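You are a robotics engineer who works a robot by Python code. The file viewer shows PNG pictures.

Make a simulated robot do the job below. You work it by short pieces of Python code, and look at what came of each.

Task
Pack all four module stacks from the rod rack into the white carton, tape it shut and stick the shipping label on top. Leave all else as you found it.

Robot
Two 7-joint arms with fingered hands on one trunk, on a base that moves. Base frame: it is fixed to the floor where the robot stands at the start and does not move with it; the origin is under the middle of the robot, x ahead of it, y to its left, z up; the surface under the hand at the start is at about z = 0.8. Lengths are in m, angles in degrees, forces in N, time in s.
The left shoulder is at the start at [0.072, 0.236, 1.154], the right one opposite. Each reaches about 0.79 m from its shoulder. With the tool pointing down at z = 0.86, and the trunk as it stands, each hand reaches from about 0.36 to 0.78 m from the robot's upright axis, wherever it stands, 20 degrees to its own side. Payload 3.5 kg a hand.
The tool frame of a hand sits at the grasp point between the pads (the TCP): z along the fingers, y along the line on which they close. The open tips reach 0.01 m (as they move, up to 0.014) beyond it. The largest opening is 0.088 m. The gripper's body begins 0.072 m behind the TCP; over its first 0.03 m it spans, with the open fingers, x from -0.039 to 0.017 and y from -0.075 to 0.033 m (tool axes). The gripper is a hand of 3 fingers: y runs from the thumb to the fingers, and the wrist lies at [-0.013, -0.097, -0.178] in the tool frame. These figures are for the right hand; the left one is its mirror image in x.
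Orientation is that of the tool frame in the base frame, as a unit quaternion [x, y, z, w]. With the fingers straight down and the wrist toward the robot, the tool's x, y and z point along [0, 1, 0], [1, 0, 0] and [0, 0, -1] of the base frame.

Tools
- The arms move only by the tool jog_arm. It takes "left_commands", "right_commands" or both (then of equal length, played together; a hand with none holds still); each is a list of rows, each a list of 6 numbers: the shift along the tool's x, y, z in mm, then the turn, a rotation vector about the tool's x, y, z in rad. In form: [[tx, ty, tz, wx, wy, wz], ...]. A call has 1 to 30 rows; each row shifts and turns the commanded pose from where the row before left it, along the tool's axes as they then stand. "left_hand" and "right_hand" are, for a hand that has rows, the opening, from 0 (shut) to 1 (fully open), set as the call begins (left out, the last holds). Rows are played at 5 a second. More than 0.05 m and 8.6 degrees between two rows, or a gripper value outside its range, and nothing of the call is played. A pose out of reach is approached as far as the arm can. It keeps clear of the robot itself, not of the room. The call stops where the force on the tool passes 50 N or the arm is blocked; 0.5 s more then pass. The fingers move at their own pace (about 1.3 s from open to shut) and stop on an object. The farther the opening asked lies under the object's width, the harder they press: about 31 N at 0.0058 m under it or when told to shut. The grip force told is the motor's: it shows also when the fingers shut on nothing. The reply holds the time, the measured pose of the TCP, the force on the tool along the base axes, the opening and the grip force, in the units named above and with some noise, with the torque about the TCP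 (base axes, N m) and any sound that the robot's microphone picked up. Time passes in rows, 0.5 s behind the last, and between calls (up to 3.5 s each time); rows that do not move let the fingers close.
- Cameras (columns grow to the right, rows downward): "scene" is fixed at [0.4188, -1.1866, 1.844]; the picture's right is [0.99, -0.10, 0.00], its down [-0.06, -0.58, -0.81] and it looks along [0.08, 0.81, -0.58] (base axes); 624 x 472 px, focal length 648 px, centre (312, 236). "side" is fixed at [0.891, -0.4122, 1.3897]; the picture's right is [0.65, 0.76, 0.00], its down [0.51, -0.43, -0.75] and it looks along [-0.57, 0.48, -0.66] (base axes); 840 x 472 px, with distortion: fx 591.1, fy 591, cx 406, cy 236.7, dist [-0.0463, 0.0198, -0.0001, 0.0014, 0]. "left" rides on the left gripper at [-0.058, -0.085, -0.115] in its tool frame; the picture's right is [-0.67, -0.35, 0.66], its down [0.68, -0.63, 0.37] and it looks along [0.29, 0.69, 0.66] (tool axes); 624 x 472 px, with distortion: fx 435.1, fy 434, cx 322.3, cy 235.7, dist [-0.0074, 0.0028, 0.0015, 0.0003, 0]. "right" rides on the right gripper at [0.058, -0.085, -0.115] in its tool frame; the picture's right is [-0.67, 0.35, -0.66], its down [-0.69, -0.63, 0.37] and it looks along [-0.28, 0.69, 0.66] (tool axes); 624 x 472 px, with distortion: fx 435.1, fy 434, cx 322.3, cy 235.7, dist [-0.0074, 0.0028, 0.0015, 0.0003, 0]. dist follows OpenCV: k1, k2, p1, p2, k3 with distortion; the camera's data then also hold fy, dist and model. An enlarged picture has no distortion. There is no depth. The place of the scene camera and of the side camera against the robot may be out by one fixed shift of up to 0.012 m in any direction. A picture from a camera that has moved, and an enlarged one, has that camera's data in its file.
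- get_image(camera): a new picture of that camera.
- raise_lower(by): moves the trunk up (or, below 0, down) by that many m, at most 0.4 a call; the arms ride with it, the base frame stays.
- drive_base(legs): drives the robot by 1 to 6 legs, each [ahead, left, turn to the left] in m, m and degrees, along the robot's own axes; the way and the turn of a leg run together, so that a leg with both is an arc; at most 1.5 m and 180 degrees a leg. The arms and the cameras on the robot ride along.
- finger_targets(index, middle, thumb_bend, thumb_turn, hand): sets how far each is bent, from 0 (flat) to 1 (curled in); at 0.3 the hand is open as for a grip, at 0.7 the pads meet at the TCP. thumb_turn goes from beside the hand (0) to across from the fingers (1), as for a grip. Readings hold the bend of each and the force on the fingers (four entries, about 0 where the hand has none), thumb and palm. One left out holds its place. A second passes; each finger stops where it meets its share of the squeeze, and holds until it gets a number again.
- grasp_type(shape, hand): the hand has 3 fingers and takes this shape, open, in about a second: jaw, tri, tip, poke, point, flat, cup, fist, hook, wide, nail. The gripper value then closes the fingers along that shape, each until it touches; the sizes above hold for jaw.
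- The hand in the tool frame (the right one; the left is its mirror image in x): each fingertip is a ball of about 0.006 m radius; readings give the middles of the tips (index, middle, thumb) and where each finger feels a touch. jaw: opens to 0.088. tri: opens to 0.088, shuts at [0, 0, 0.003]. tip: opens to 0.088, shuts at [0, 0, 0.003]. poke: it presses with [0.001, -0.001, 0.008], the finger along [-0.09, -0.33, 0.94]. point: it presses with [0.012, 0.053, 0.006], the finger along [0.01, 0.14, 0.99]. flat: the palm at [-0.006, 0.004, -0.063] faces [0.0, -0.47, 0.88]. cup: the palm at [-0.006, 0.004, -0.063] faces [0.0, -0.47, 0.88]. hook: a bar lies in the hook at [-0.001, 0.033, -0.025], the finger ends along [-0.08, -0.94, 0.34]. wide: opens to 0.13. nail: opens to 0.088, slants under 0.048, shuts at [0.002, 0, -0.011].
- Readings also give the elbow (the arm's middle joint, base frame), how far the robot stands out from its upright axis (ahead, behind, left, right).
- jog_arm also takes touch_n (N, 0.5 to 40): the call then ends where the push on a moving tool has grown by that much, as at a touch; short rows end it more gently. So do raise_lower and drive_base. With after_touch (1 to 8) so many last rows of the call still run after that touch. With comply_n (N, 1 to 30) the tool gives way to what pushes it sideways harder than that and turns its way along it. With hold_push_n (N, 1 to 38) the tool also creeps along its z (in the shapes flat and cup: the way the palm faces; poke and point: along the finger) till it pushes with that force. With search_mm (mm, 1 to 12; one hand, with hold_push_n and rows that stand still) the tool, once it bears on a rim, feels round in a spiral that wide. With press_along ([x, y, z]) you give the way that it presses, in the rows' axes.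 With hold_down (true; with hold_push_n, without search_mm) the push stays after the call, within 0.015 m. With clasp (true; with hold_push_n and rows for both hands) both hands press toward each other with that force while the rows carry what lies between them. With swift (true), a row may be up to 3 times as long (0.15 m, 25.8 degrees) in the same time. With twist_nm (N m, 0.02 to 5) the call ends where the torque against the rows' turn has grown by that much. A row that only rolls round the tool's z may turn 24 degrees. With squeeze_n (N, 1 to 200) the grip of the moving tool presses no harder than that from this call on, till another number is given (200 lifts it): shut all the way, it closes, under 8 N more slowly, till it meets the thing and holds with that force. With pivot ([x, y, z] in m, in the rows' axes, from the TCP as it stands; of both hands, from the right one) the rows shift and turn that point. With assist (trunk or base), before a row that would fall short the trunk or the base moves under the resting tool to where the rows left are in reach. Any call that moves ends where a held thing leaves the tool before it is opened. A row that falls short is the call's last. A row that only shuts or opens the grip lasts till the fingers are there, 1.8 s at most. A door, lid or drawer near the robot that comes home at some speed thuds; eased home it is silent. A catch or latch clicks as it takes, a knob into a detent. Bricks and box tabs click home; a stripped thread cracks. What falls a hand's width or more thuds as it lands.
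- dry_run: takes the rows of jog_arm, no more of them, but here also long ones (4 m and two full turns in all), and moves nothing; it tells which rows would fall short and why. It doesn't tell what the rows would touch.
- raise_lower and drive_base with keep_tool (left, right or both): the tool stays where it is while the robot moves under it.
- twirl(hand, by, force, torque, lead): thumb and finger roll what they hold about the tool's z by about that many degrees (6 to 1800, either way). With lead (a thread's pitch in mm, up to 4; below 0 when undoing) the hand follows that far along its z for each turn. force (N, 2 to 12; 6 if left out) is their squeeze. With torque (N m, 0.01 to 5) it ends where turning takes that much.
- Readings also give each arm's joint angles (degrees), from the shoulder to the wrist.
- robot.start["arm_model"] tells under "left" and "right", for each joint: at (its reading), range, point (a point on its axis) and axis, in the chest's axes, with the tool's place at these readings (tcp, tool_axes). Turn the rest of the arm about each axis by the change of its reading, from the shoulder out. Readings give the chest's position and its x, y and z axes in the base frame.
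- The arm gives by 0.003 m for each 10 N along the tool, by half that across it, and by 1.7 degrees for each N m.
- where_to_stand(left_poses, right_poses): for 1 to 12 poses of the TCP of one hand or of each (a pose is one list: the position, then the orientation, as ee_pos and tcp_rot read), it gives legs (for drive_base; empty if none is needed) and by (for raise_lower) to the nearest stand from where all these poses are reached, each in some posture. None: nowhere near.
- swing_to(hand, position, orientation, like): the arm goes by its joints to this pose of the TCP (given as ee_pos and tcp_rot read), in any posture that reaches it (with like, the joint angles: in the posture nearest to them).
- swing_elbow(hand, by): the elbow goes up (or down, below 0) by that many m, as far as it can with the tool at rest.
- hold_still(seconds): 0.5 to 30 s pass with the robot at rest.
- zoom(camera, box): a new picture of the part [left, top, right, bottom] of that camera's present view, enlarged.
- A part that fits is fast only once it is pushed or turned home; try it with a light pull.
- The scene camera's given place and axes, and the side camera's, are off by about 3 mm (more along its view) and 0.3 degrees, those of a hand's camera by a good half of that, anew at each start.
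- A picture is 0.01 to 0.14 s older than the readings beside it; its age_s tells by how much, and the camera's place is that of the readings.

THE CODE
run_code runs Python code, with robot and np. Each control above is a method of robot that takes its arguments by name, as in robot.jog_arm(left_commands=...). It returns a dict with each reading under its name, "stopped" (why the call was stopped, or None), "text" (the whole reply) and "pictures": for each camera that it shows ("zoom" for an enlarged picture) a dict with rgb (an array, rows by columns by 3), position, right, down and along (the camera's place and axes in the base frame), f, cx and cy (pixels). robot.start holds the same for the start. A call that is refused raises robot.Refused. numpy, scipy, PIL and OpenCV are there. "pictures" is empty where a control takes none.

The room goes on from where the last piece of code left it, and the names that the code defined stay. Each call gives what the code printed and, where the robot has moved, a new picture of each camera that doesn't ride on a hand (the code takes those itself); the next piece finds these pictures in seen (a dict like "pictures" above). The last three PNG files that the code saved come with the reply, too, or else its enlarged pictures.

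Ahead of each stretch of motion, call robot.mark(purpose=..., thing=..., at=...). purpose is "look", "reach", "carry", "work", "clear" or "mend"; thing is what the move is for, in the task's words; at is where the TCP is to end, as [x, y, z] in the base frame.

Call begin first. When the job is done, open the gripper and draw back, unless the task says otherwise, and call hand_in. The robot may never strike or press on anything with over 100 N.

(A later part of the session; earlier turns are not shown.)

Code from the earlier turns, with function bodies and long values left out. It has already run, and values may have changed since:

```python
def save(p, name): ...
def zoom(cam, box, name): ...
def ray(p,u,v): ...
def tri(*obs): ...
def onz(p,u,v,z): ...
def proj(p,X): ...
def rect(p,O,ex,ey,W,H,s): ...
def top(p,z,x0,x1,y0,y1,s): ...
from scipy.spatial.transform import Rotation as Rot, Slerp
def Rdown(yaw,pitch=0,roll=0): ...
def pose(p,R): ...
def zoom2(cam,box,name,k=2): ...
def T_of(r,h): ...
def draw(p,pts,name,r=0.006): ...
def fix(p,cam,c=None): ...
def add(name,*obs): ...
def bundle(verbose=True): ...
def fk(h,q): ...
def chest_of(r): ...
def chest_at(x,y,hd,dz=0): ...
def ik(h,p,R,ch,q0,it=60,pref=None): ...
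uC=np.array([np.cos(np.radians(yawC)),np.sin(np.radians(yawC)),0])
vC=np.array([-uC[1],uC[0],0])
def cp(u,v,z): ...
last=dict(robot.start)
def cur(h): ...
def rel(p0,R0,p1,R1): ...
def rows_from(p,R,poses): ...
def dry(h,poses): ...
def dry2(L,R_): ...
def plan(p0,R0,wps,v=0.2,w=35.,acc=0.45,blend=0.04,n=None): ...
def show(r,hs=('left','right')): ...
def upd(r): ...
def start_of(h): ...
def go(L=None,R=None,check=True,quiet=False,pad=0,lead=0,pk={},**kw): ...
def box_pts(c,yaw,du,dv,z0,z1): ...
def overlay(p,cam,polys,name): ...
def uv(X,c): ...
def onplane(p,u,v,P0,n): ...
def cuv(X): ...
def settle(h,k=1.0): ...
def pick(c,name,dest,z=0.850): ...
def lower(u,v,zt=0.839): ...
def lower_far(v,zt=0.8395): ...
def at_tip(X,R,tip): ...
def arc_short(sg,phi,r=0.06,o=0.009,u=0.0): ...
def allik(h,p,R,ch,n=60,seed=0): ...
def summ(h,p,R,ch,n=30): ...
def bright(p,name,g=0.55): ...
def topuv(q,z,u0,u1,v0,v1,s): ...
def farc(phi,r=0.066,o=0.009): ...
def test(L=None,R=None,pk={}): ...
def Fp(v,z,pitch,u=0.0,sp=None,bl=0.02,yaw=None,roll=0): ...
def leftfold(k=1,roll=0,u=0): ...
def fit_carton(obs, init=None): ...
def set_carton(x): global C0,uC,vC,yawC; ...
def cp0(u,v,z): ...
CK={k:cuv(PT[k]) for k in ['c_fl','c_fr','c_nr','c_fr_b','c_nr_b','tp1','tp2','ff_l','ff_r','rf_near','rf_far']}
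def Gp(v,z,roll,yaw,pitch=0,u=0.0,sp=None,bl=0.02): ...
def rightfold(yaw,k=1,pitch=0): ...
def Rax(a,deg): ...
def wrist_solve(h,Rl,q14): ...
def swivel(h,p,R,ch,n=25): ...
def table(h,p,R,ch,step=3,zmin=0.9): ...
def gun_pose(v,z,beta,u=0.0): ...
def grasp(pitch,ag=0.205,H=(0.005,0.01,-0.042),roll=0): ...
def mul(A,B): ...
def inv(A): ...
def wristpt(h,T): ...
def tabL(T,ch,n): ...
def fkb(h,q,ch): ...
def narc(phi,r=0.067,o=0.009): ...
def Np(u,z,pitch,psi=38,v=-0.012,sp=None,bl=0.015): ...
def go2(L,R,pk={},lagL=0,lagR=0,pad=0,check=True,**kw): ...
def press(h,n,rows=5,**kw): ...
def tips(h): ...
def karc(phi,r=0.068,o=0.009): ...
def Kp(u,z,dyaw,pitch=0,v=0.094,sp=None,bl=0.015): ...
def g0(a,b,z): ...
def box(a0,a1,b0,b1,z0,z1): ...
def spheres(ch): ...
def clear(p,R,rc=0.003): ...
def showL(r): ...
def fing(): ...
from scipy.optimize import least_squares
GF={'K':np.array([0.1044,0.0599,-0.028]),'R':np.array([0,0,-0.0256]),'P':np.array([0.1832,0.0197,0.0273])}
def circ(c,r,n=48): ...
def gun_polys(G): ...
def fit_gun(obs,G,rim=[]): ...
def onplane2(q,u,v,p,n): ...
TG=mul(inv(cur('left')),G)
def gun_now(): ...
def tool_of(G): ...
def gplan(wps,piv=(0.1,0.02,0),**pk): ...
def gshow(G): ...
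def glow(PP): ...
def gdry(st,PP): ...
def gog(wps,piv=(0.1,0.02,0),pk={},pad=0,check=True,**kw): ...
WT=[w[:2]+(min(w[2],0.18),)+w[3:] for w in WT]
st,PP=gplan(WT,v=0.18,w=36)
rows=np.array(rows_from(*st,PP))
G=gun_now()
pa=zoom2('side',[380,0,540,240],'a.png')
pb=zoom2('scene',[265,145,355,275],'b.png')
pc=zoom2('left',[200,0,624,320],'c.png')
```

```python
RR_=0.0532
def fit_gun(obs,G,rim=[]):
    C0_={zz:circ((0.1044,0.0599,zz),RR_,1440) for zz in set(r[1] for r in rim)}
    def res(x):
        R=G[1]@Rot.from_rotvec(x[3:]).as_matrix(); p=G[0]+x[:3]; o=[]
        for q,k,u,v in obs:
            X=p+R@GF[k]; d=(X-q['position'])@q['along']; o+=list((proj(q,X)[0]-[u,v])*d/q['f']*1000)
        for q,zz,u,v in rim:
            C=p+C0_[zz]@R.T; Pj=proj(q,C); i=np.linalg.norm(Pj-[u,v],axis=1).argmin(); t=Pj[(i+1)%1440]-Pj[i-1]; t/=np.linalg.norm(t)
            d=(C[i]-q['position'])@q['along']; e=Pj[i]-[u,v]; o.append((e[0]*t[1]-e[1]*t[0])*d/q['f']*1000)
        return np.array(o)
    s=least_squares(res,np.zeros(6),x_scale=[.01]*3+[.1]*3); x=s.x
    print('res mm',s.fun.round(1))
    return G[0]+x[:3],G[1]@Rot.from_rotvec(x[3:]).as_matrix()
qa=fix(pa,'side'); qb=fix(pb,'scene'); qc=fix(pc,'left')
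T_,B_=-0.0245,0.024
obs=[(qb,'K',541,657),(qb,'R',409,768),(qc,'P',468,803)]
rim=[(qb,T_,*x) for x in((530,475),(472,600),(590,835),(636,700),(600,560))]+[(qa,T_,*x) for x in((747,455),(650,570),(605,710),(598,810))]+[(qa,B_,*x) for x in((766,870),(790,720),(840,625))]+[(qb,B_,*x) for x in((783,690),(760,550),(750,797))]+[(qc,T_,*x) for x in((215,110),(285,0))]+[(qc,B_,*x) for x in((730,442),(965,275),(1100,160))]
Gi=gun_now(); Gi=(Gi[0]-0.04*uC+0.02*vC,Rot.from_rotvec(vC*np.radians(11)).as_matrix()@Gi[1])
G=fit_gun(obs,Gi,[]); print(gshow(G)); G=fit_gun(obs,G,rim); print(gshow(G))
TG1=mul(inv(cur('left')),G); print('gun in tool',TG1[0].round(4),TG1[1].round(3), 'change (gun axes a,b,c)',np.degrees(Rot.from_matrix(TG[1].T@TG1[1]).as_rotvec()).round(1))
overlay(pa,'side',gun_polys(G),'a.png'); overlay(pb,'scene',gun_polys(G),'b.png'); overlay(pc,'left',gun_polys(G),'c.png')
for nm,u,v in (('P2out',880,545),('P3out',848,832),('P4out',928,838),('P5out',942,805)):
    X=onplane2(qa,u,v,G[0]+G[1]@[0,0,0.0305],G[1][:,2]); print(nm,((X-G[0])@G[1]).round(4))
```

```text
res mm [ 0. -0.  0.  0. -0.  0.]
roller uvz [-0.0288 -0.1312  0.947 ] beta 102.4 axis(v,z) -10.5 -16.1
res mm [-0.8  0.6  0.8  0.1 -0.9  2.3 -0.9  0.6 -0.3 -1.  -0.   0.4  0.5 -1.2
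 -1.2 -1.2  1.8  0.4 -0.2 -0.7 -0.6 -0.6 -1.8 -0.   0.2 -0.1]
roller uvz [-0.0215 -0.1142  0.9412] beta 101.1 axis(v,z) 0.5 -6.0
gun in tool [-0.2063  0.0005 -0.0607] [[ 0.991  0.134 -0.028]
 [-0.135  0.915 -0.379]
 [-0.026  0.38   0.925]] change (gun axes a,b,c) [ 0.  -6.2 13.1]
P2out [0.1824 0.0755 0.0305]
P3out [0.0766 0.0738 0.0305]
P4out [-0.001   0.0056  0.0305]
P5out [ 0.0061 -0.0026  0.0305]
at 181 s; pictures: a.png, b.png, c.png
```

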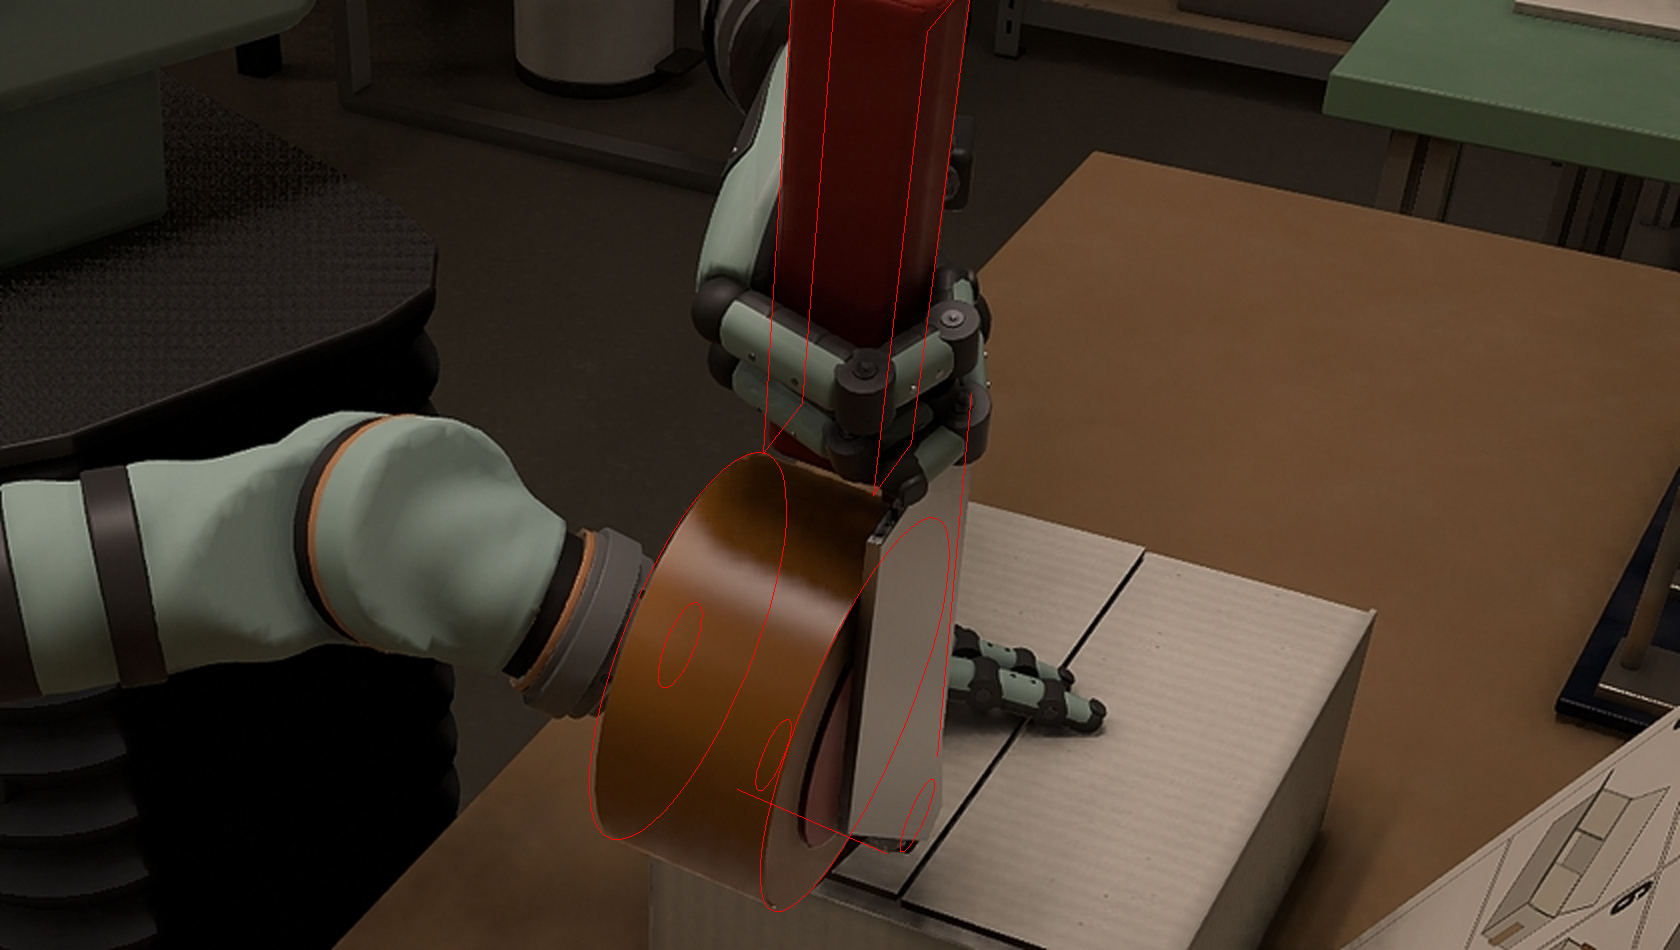

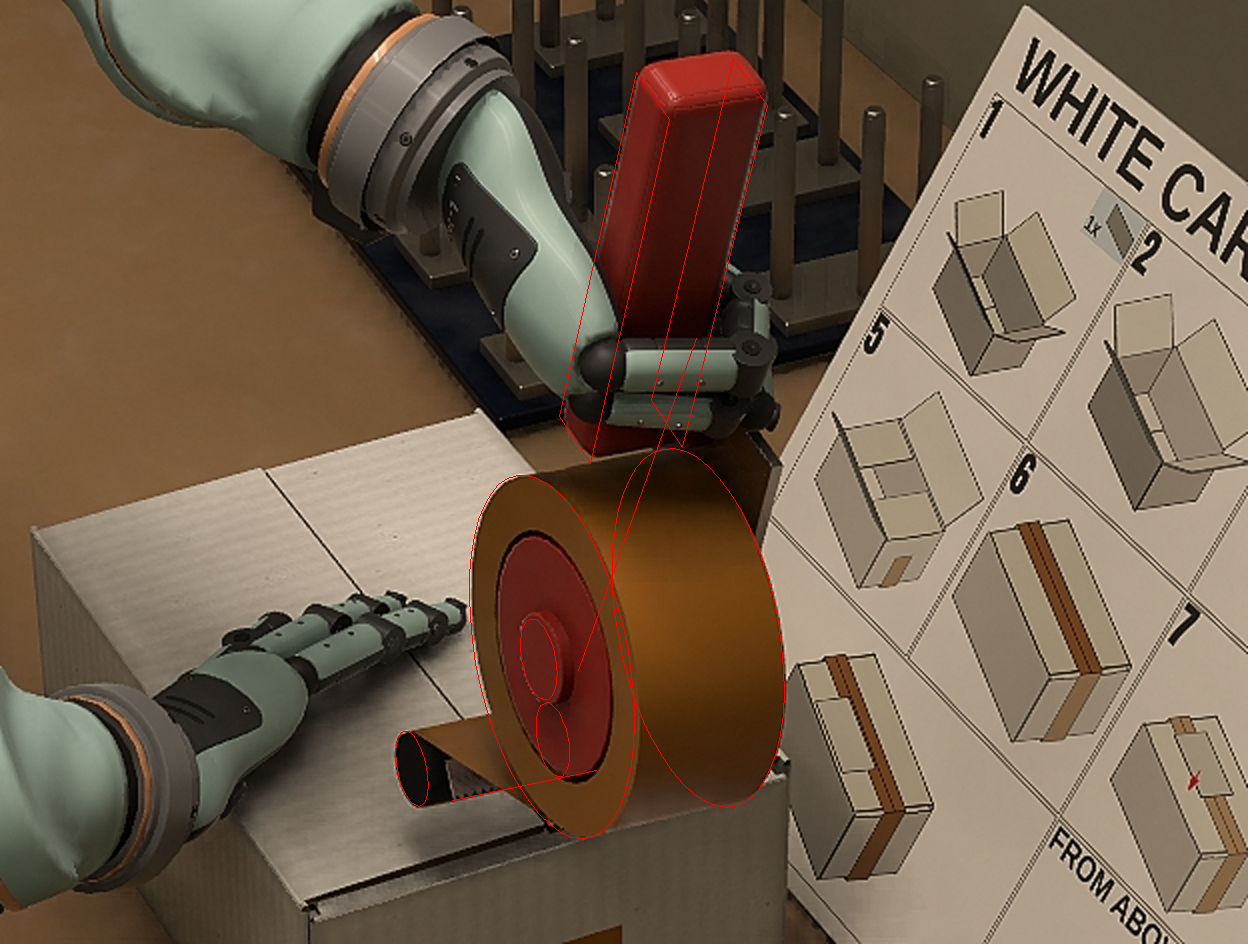

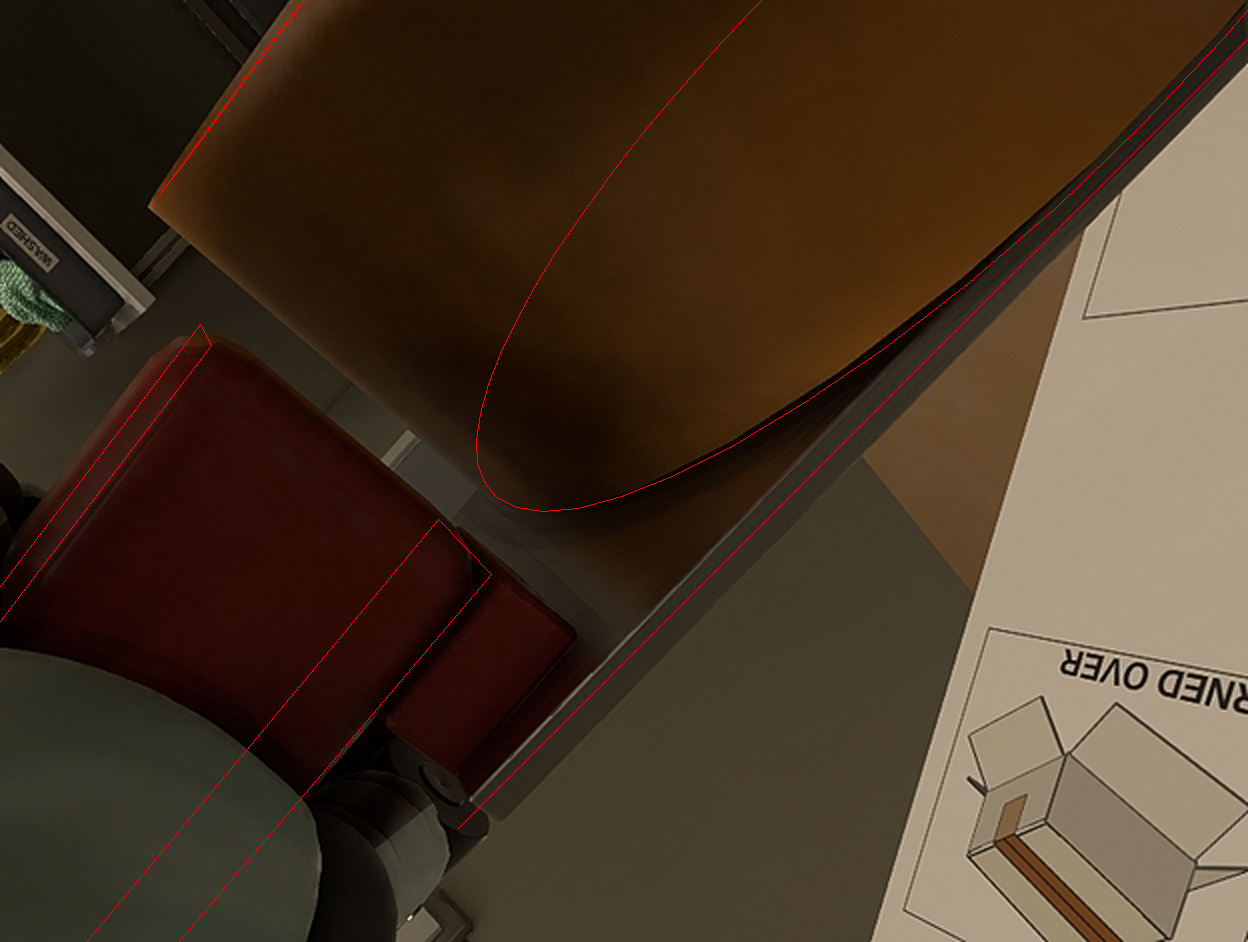

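```python
TG=TG1; settle('left')
W=[gun_pose(-0.150,0.932,89)+(0.1,0.02),gun_pose(-0.146,0.857,88)+(0.1,)]
st,PP=gplan(W,v=0.1,w=25); glow(PP[::2])
robot.mark(purpose="carry",thing="tape gun",at=[float(x) for x in PP[-1][0]])
r=gog(W,pk=dict(v=0.1,w=25),pad=2); fing(); print(last['right_mean force'],last['right_ee_pos'])
def look3(sa=[380,40,560,310],sb=[255,150,365,310],ov=True):
    global pa,pb,pc,qa,qb,qc
    pc=zoom2('left',[200,0,624,320],'c.png'); pa=zoom2('side',sa,'a.png'); pb=zoom2('scene',sb,'b.png')
    qa=fix(pa,'side'); qb=fix(pb,'scene'); qc=fix(pc,'left')
    if ov:
        G=gun_now(); overlay(pc,'left',gun_polys(G),'c.png'); overlay(pa,'side',gun_polys(G)[:6],'a.png'); overlay(pb,'scene',gun_polys(G)[:6],'b.png')
look3()
```

```text
roller uvz [-0.018  -0.1211  0.9392] beta 98.7 axis(v,z) 0.3 -5.0 low [ 0.005 -0.121  0.925] umax 0.019 wrist [-0.07 -0.05  1.19]
roller uvz [-0.0019 -0.1466  0.9271] beta 89.9 axis(v,z) -0.0 -0.5 low [ 0.022 -0.147  0.915] umax 0.024 wrist [-0.08 -0.04  1.16]
roller uvz [ 0.     -0.1476  0.8874] beta 88.4 axis(v,z) -0.0 -0.0 low [-0.026 -0.148  0.875] umax 0.025 wrist [-0.08 -0.04  1.12]
roller uvz [ 0.    -0.146  0.857] beta 88.0 axis(v,z) -0.0 -0.0 low [-0.026 -0.146  0.845] umax 0.025 wrist [-0.08 -0.03  1.09]
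9 rows
t 183.1 stopped: None
left [0.5929, -0.038, 1.0598] [0.71, -0.048, 0.702, -0.025] F [0.4, 0.0, -4.4] M [0.09, -0.18, 0.0] w 0.0174 g 51.1 q [100.2, 26.1, -96.1, 71.2, -10.4, -32.5, 39.8] el [0.2662, 0.2897, 1.1794]
  | ["left joints allow a turn about the tool's z of: [40.0, -50.0]"]
roller uvz [-0.0017 -0.1483  0.8554] beta 88.0 axis(v,z) 0.3 -0.0
bend [0.91, 0.92, 0.88, 0.86] F [26.5, 7.3, 0.0, 0.0, 38.3, 29.8] tips [[-0.0017, -0.0106, -0.0343], [0.0087, -0.0142, -0.036], [-0.0141, 0.0154, -0.018]] touch [[-0.0098, 0.0187, -0.0605], [0.0074, -0.0138, -0.0368], [-0.0105, -0.0112, -0.0357]] f [0.01, 0.25, -4.44] M [0.09, -0.18, 0.0] None
[0.64, 1.13, 9.75] [0.4409, 0.0849, 0.8534]
at 183 s; pictures: scene, side, c.png, a.png, b.png
```

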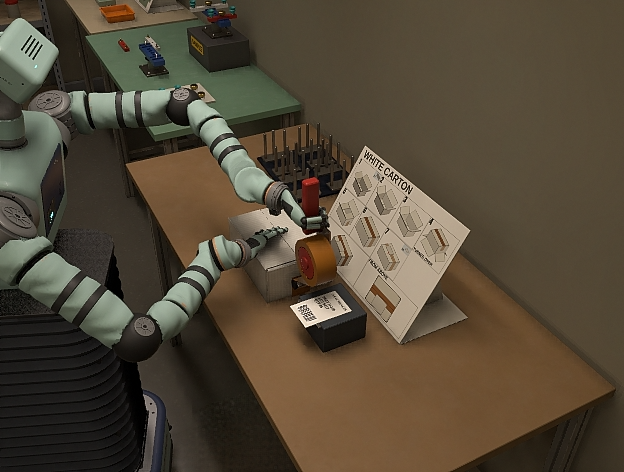

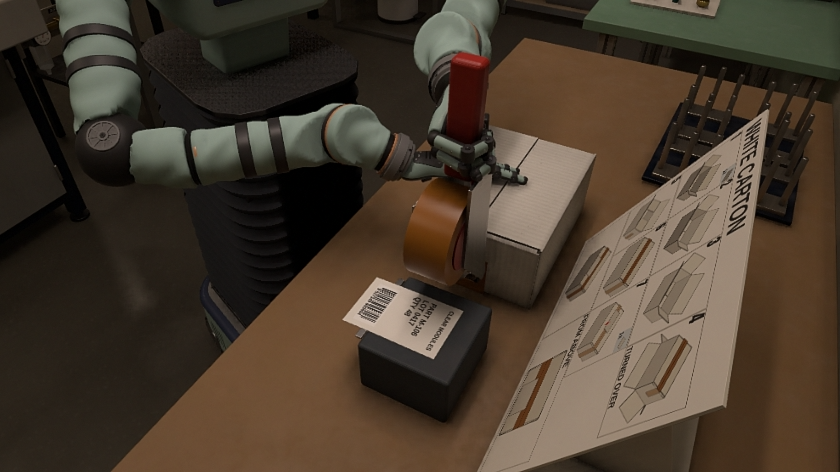

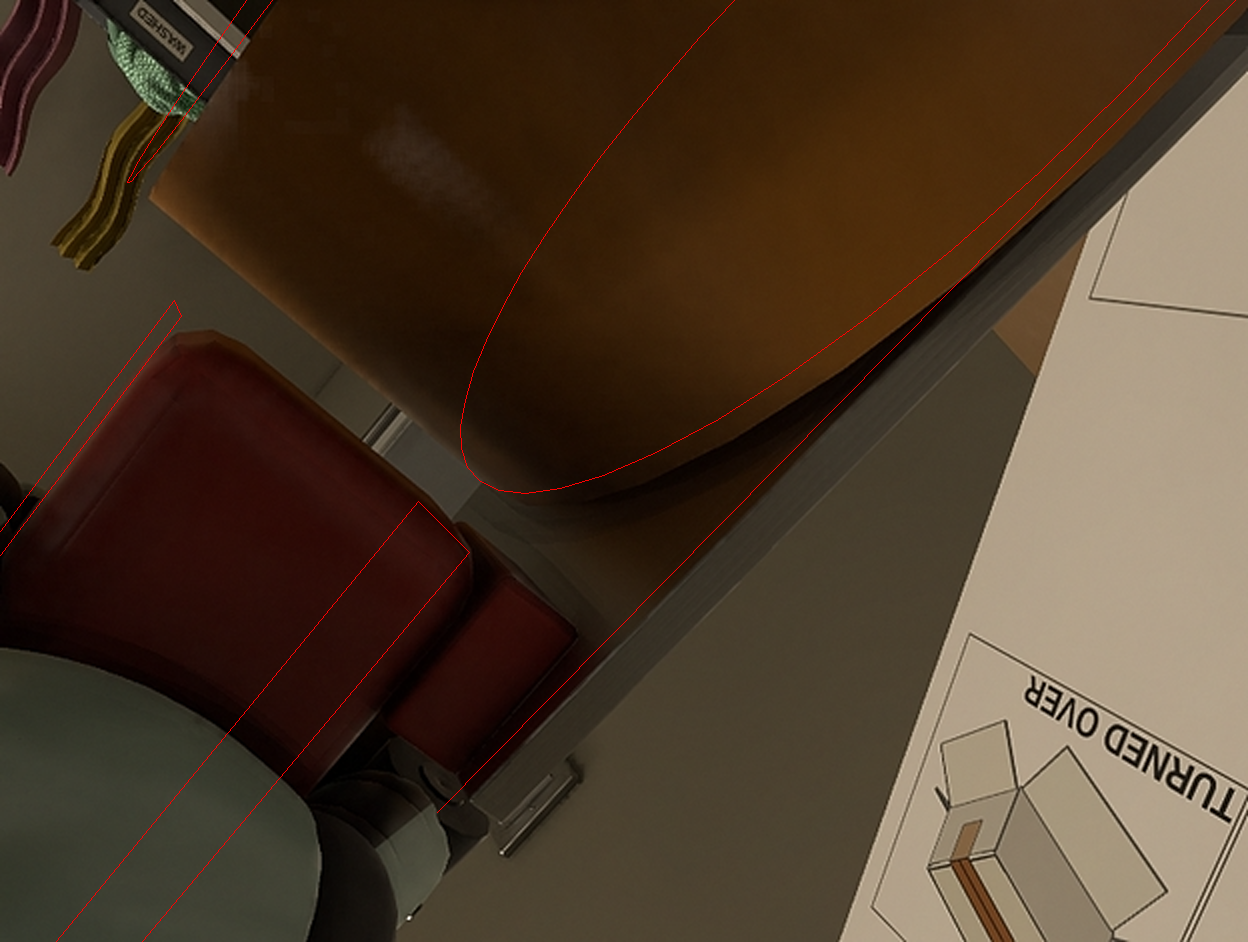

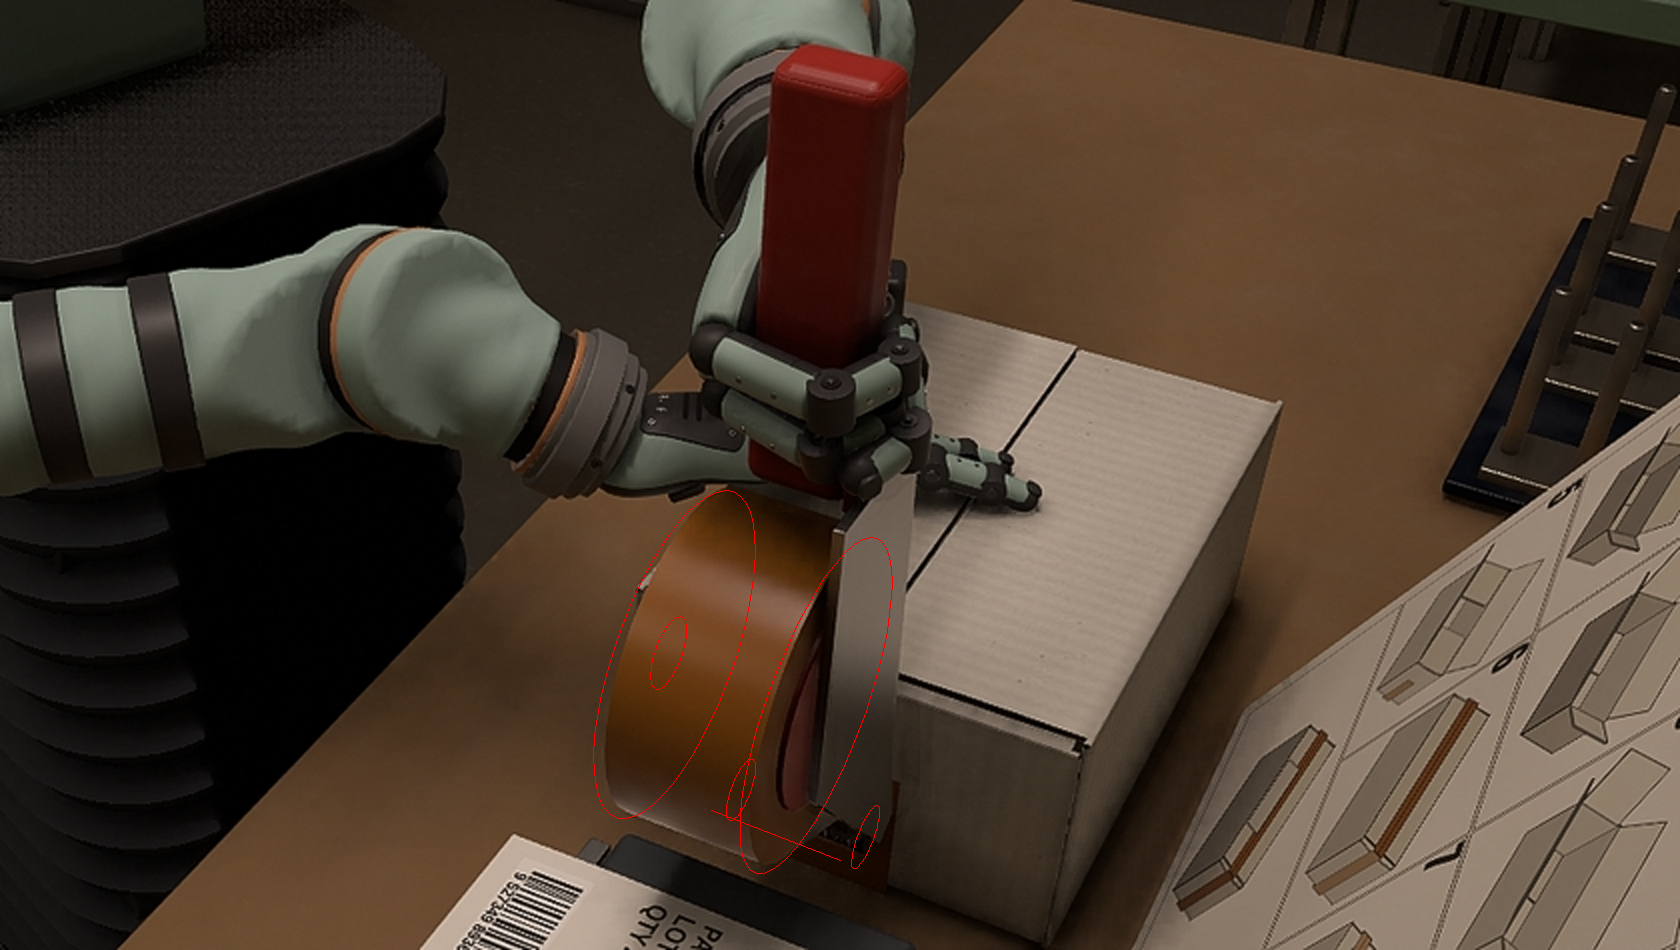

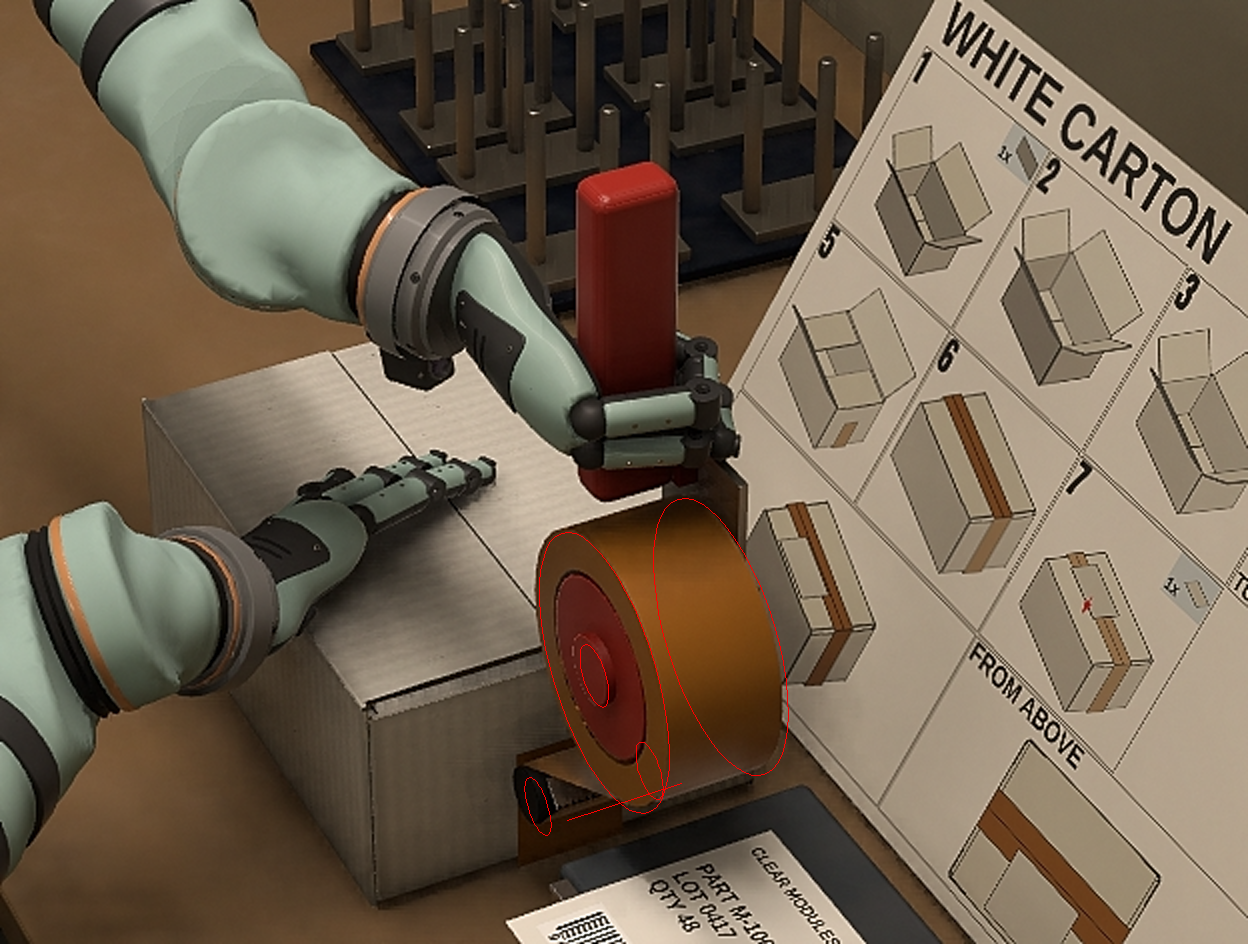

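```python
obs=[(qb,'K',590,666),(qb,'R',528,796)]
rim=[(qb,T_,*x) for x in((566,530),(537,590),(640,806),(666,750),(630,600))]+[(qa,T_,*x) for x in((727,490),(655,575),(610,700),(606,790))]+[(qa,B_,*x) for x in((750,830),(775,690),(815,595))]+[(qb,B_,*x) for x in((782,700),(750,565),(765,765))]
G=fit_gun(obs,gun_now(),rim); print(gshow(G)); print(gshow(gun_now()))
TG2=mul(inv(cur('left')),G); print('change',np.degrees(Rot.from_matrix(TG[1].T@TG2[1]).as_rotvec()).round(1))
print(cuv(CK['tp1']) if False else {k:CK[k] for k in ('tp1','tp2')})
for nm,(u,v) in {'tapeTL':(517,752),'tapeBL':(520,862),'corner':(374,716),'cornerB':(376,904)}.items():
    print(nm,cuv(onplane2(qb,u,v,cp(0,-0.122,0.85),vC)).round(4))
```

```text
res mm [ 0.2  1.5  0.3 -0.1  0.5  0.3 -0.3 -0.3  0.  -0.6 -0.9 -0.5  0.4 -0.4
  0.6  1.3  0.5 -0.3 -0.3]
roller uvz [-0.0027 -0.1422  0.8564] beta 89.4 axis(v,z) 0.6 -0.6
roller uvz [-0.0017 -0.1483  0.8554] beta 88.0 axis(v,z) 0.3 -0.0
change [ 0.3 -0.5  1.3]
{'tp1': array([-0.0239, -0.1237,  0.8615]), 'tp2': array([ 0.0234, -0.1224,  0.8603])}
tapeTL [-0.0238 -0.122   0.8623]
tapeBL [-0.0235 -0.122   0.804 ]
corner [-0.0845 -0.122   0.9024]
cornerB [-0.0875 -0.122   0.8063]
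at 183 s; pictures: none, as the robot has not moved
```

```python
TG=TG2; settle('left')
W=[gun_pose(-0.116,0.854,90.5)+(0.025,)]
robot.mark(purpose="work",thing="tape on the carton",at=[float(x) for x in tool_of(gun_pose(-0.132,0.854,90.5))[0]])
r=gog(W,piv=(0,0,0),pk=dict(v=0.025,w=10),touch_n=2.5); fing(); print(last['right_mean force'],last['right_ee_pos'])
def fuv(h='left'):
    F=np.array(last.get(h+'_force')); M=np.array(last[h+'_moment']); return 'F uvz',np.round([F@uC,F@vC,F[2]],1),'M',np.round([M@uC,M@vC,M[2]],2)
print(fuv(),fuv('right'))
look3()
```

```text
6 rows
t 184.8 stopped: None
left [0.5861, -0.0189, 1.0585] [0.707, -0.056, 0.705, -0.028] F [0.2, -1.6, -4.4] M [-0.25, -0.26, 0.08] w 0.0177 g 54.2 q [99.6, 30.3, -96.5, 76.5, -12.0, -33.8, 40.2] el [0.2663, 0.311, 1.1841]
  | ["left joints allow a turn about the tool's z of: [40.0, -60.0]"]
roller uvz [ 0.0006 -0.1192  0.855 ] beta 90.0 axis(v,z) 0.2 0.2
bend [0.91, 0.92, 0.88, 0.85] F [31.3, 6.7, 0.0, 0.0, 39.0, 32.2] tips [[-0.0017, -0.0106, -0.0343], [0.0087, -0.0142, -0.036], [-0.0133, 0.0162, -0.0182]] touch [[-0.0102, 0.0199, -0.0612], [0.0085, -0.0132, -0.0378], [-0.0106, -0.0107, -0.0359]] f [0.01, 0.25, -4.44] M [-0.25, -0.26, 0.08] None
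[0.64, 1.13, 9.75] [0.441, 0.0851, 0.8534]
('F uvz', array([-0.4, -1.6, -4.4]), 'M', array([-0.32, -0.16,  0.08])) ('F uvz', array([ 1.7,  1.3, 10.2]), 'M', array([ 0.21, -0.5 ,  0.04]))
at 185 s; pictures: scene, side, c.png, a.png, b.png
```

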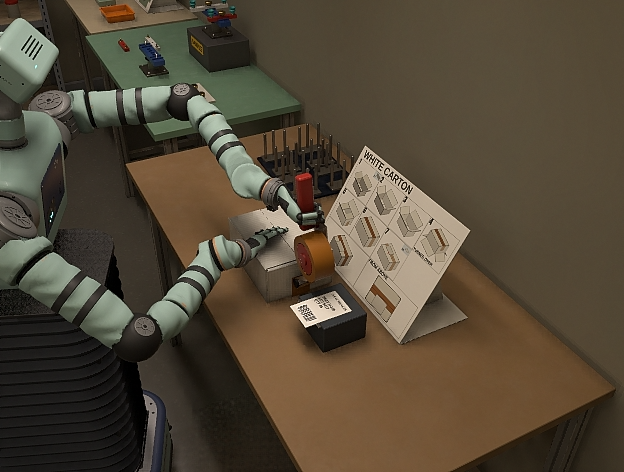

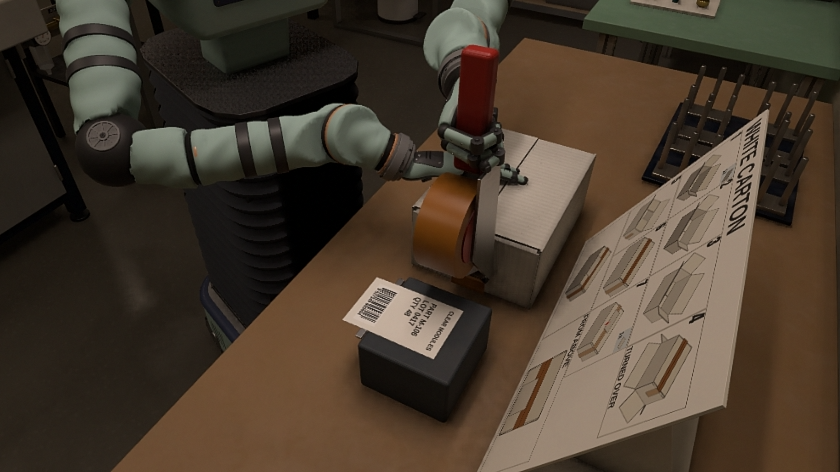

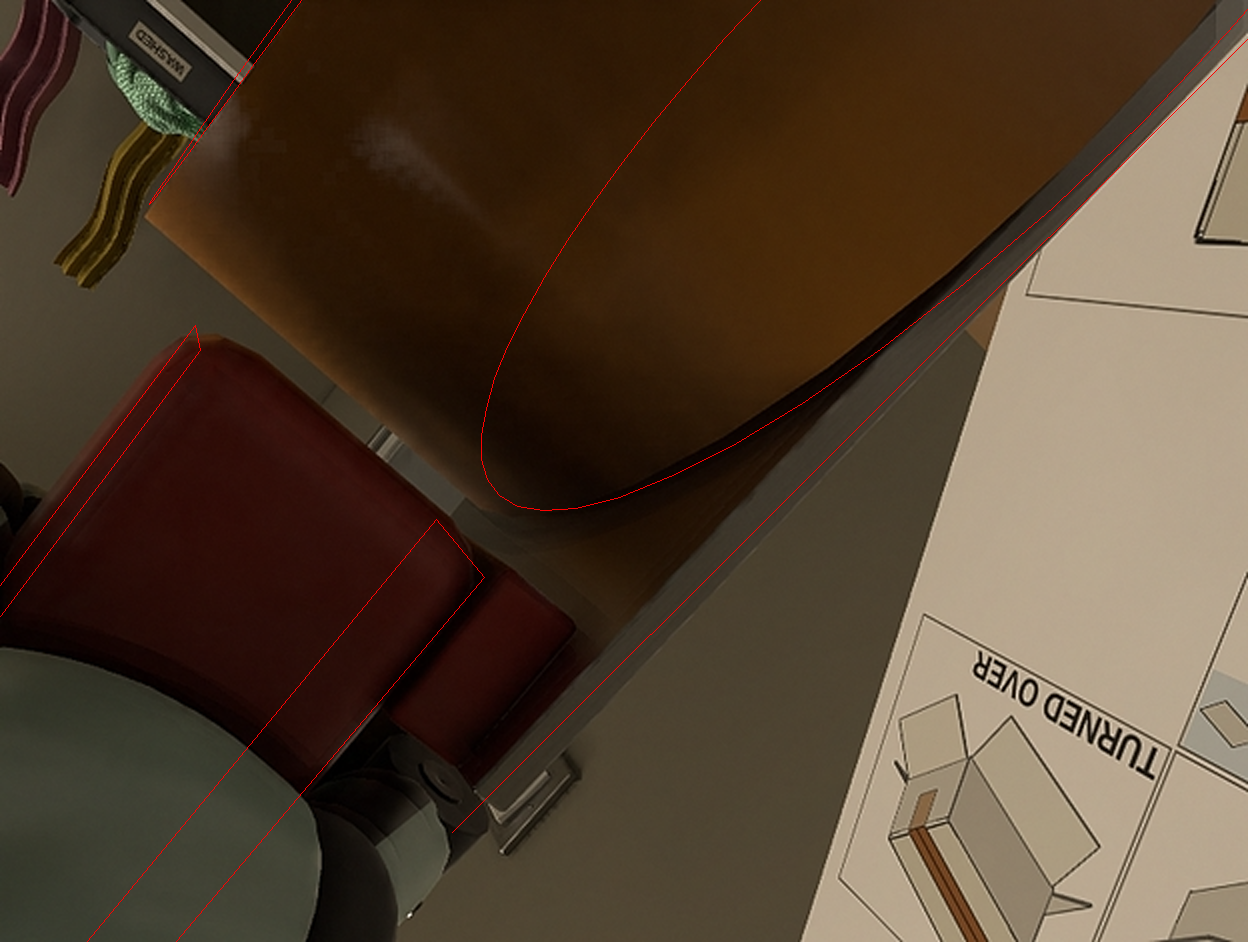

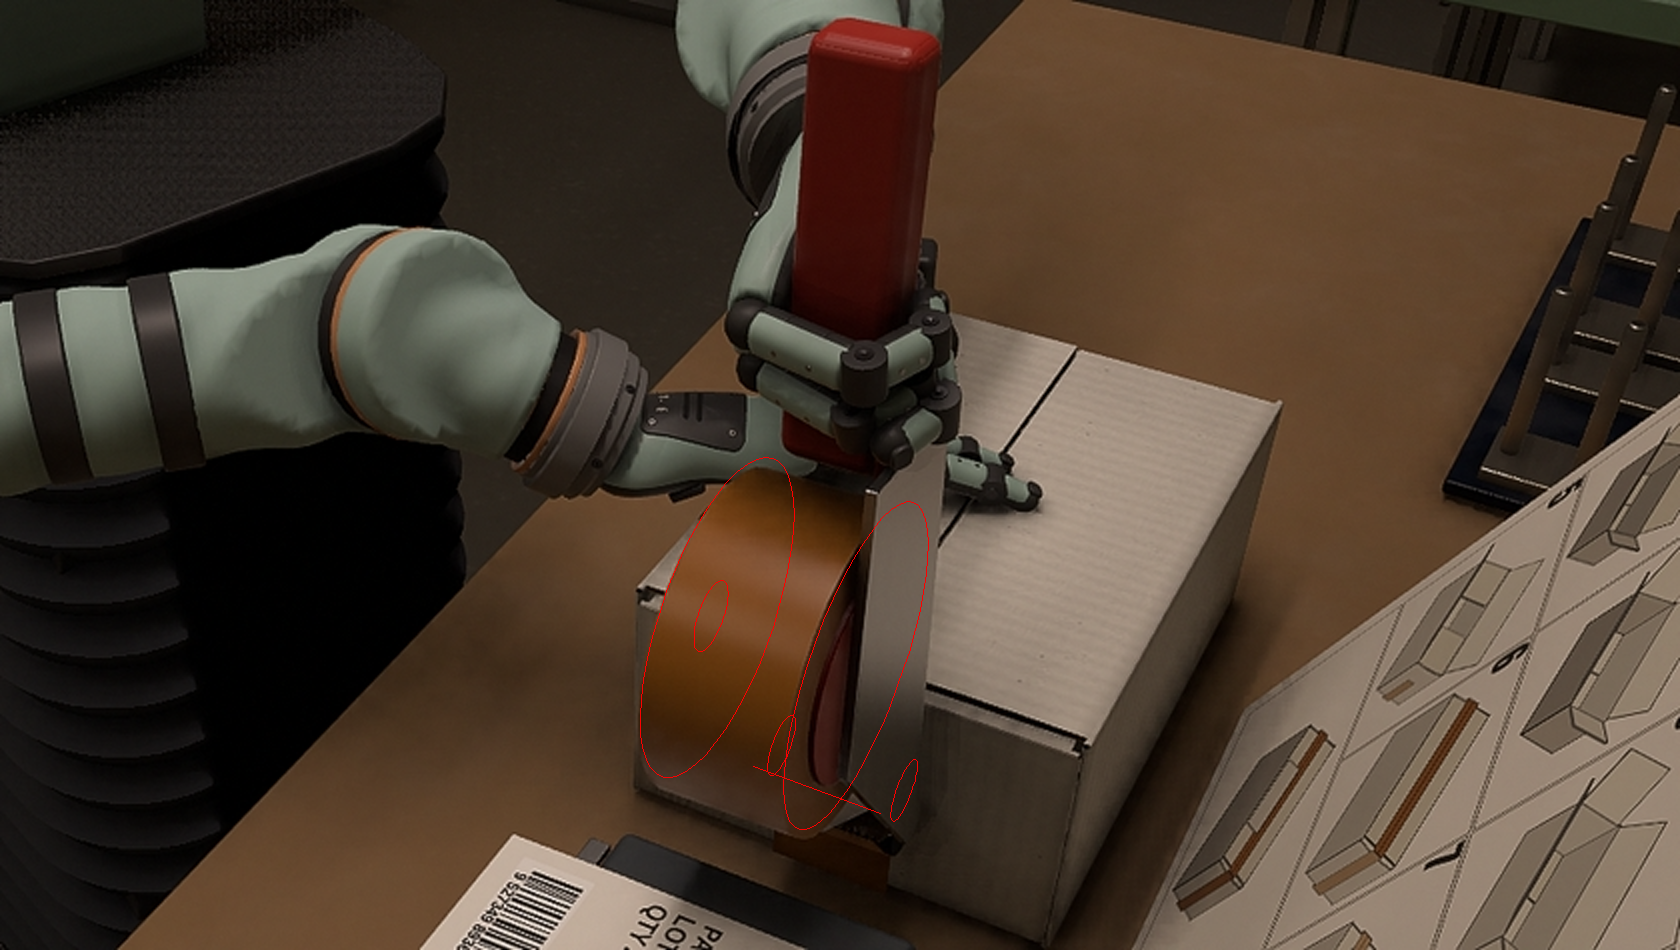

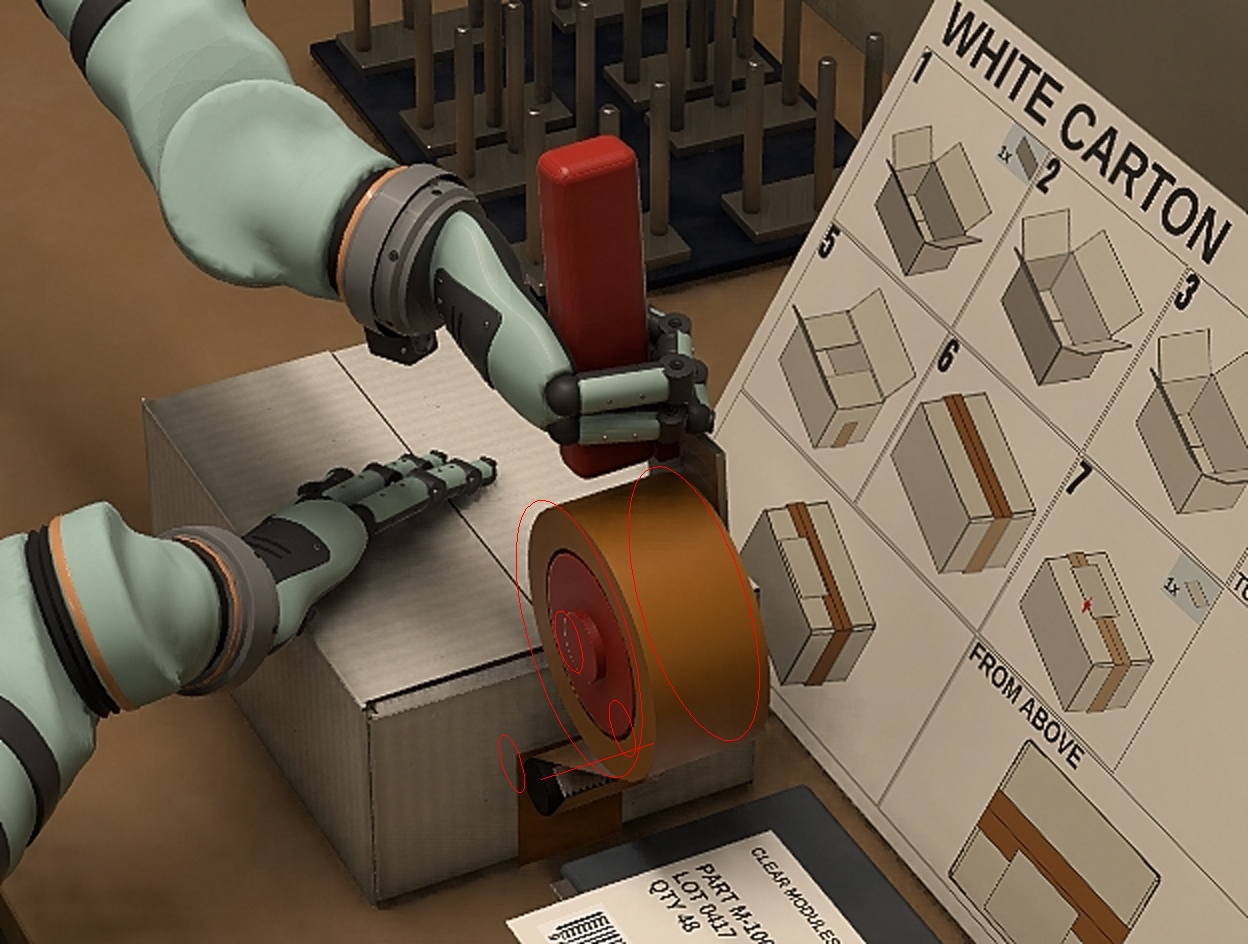

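```python
pb=zoom2('scene',[283,265,323,300],'b.png'); bright(pb,'b.png')
pa=zoom2('side',[440,250,510,300],'a.png'); bright(pa,'a.png')
print(last['text'][-400:])
```

```text
0, 33.0, -57.4, 95.4, 35.2, -39.6, 45.1]
right_elbow: [0.1861, -0.2852, 0.9814]
left joints allow a turn about the tool's z of: [40.0, -60.0]
trunk travel left (down, up): [-0.228, 0.227]
robot x, y, heading: [-0.1055, 0.0554, 0.2]
stands out: [0.689, 0.25, 0.331, 0.412]
chest position: [-0.0948, 0.0549, 1.1516]
chest axes: [[0.9902, 0.0001, -0.1393], [0.0, 1.0, 0.0005], [0.1393, -0.0005, 0.9902]]
at 185 s; pictures: b.png, a.png
```

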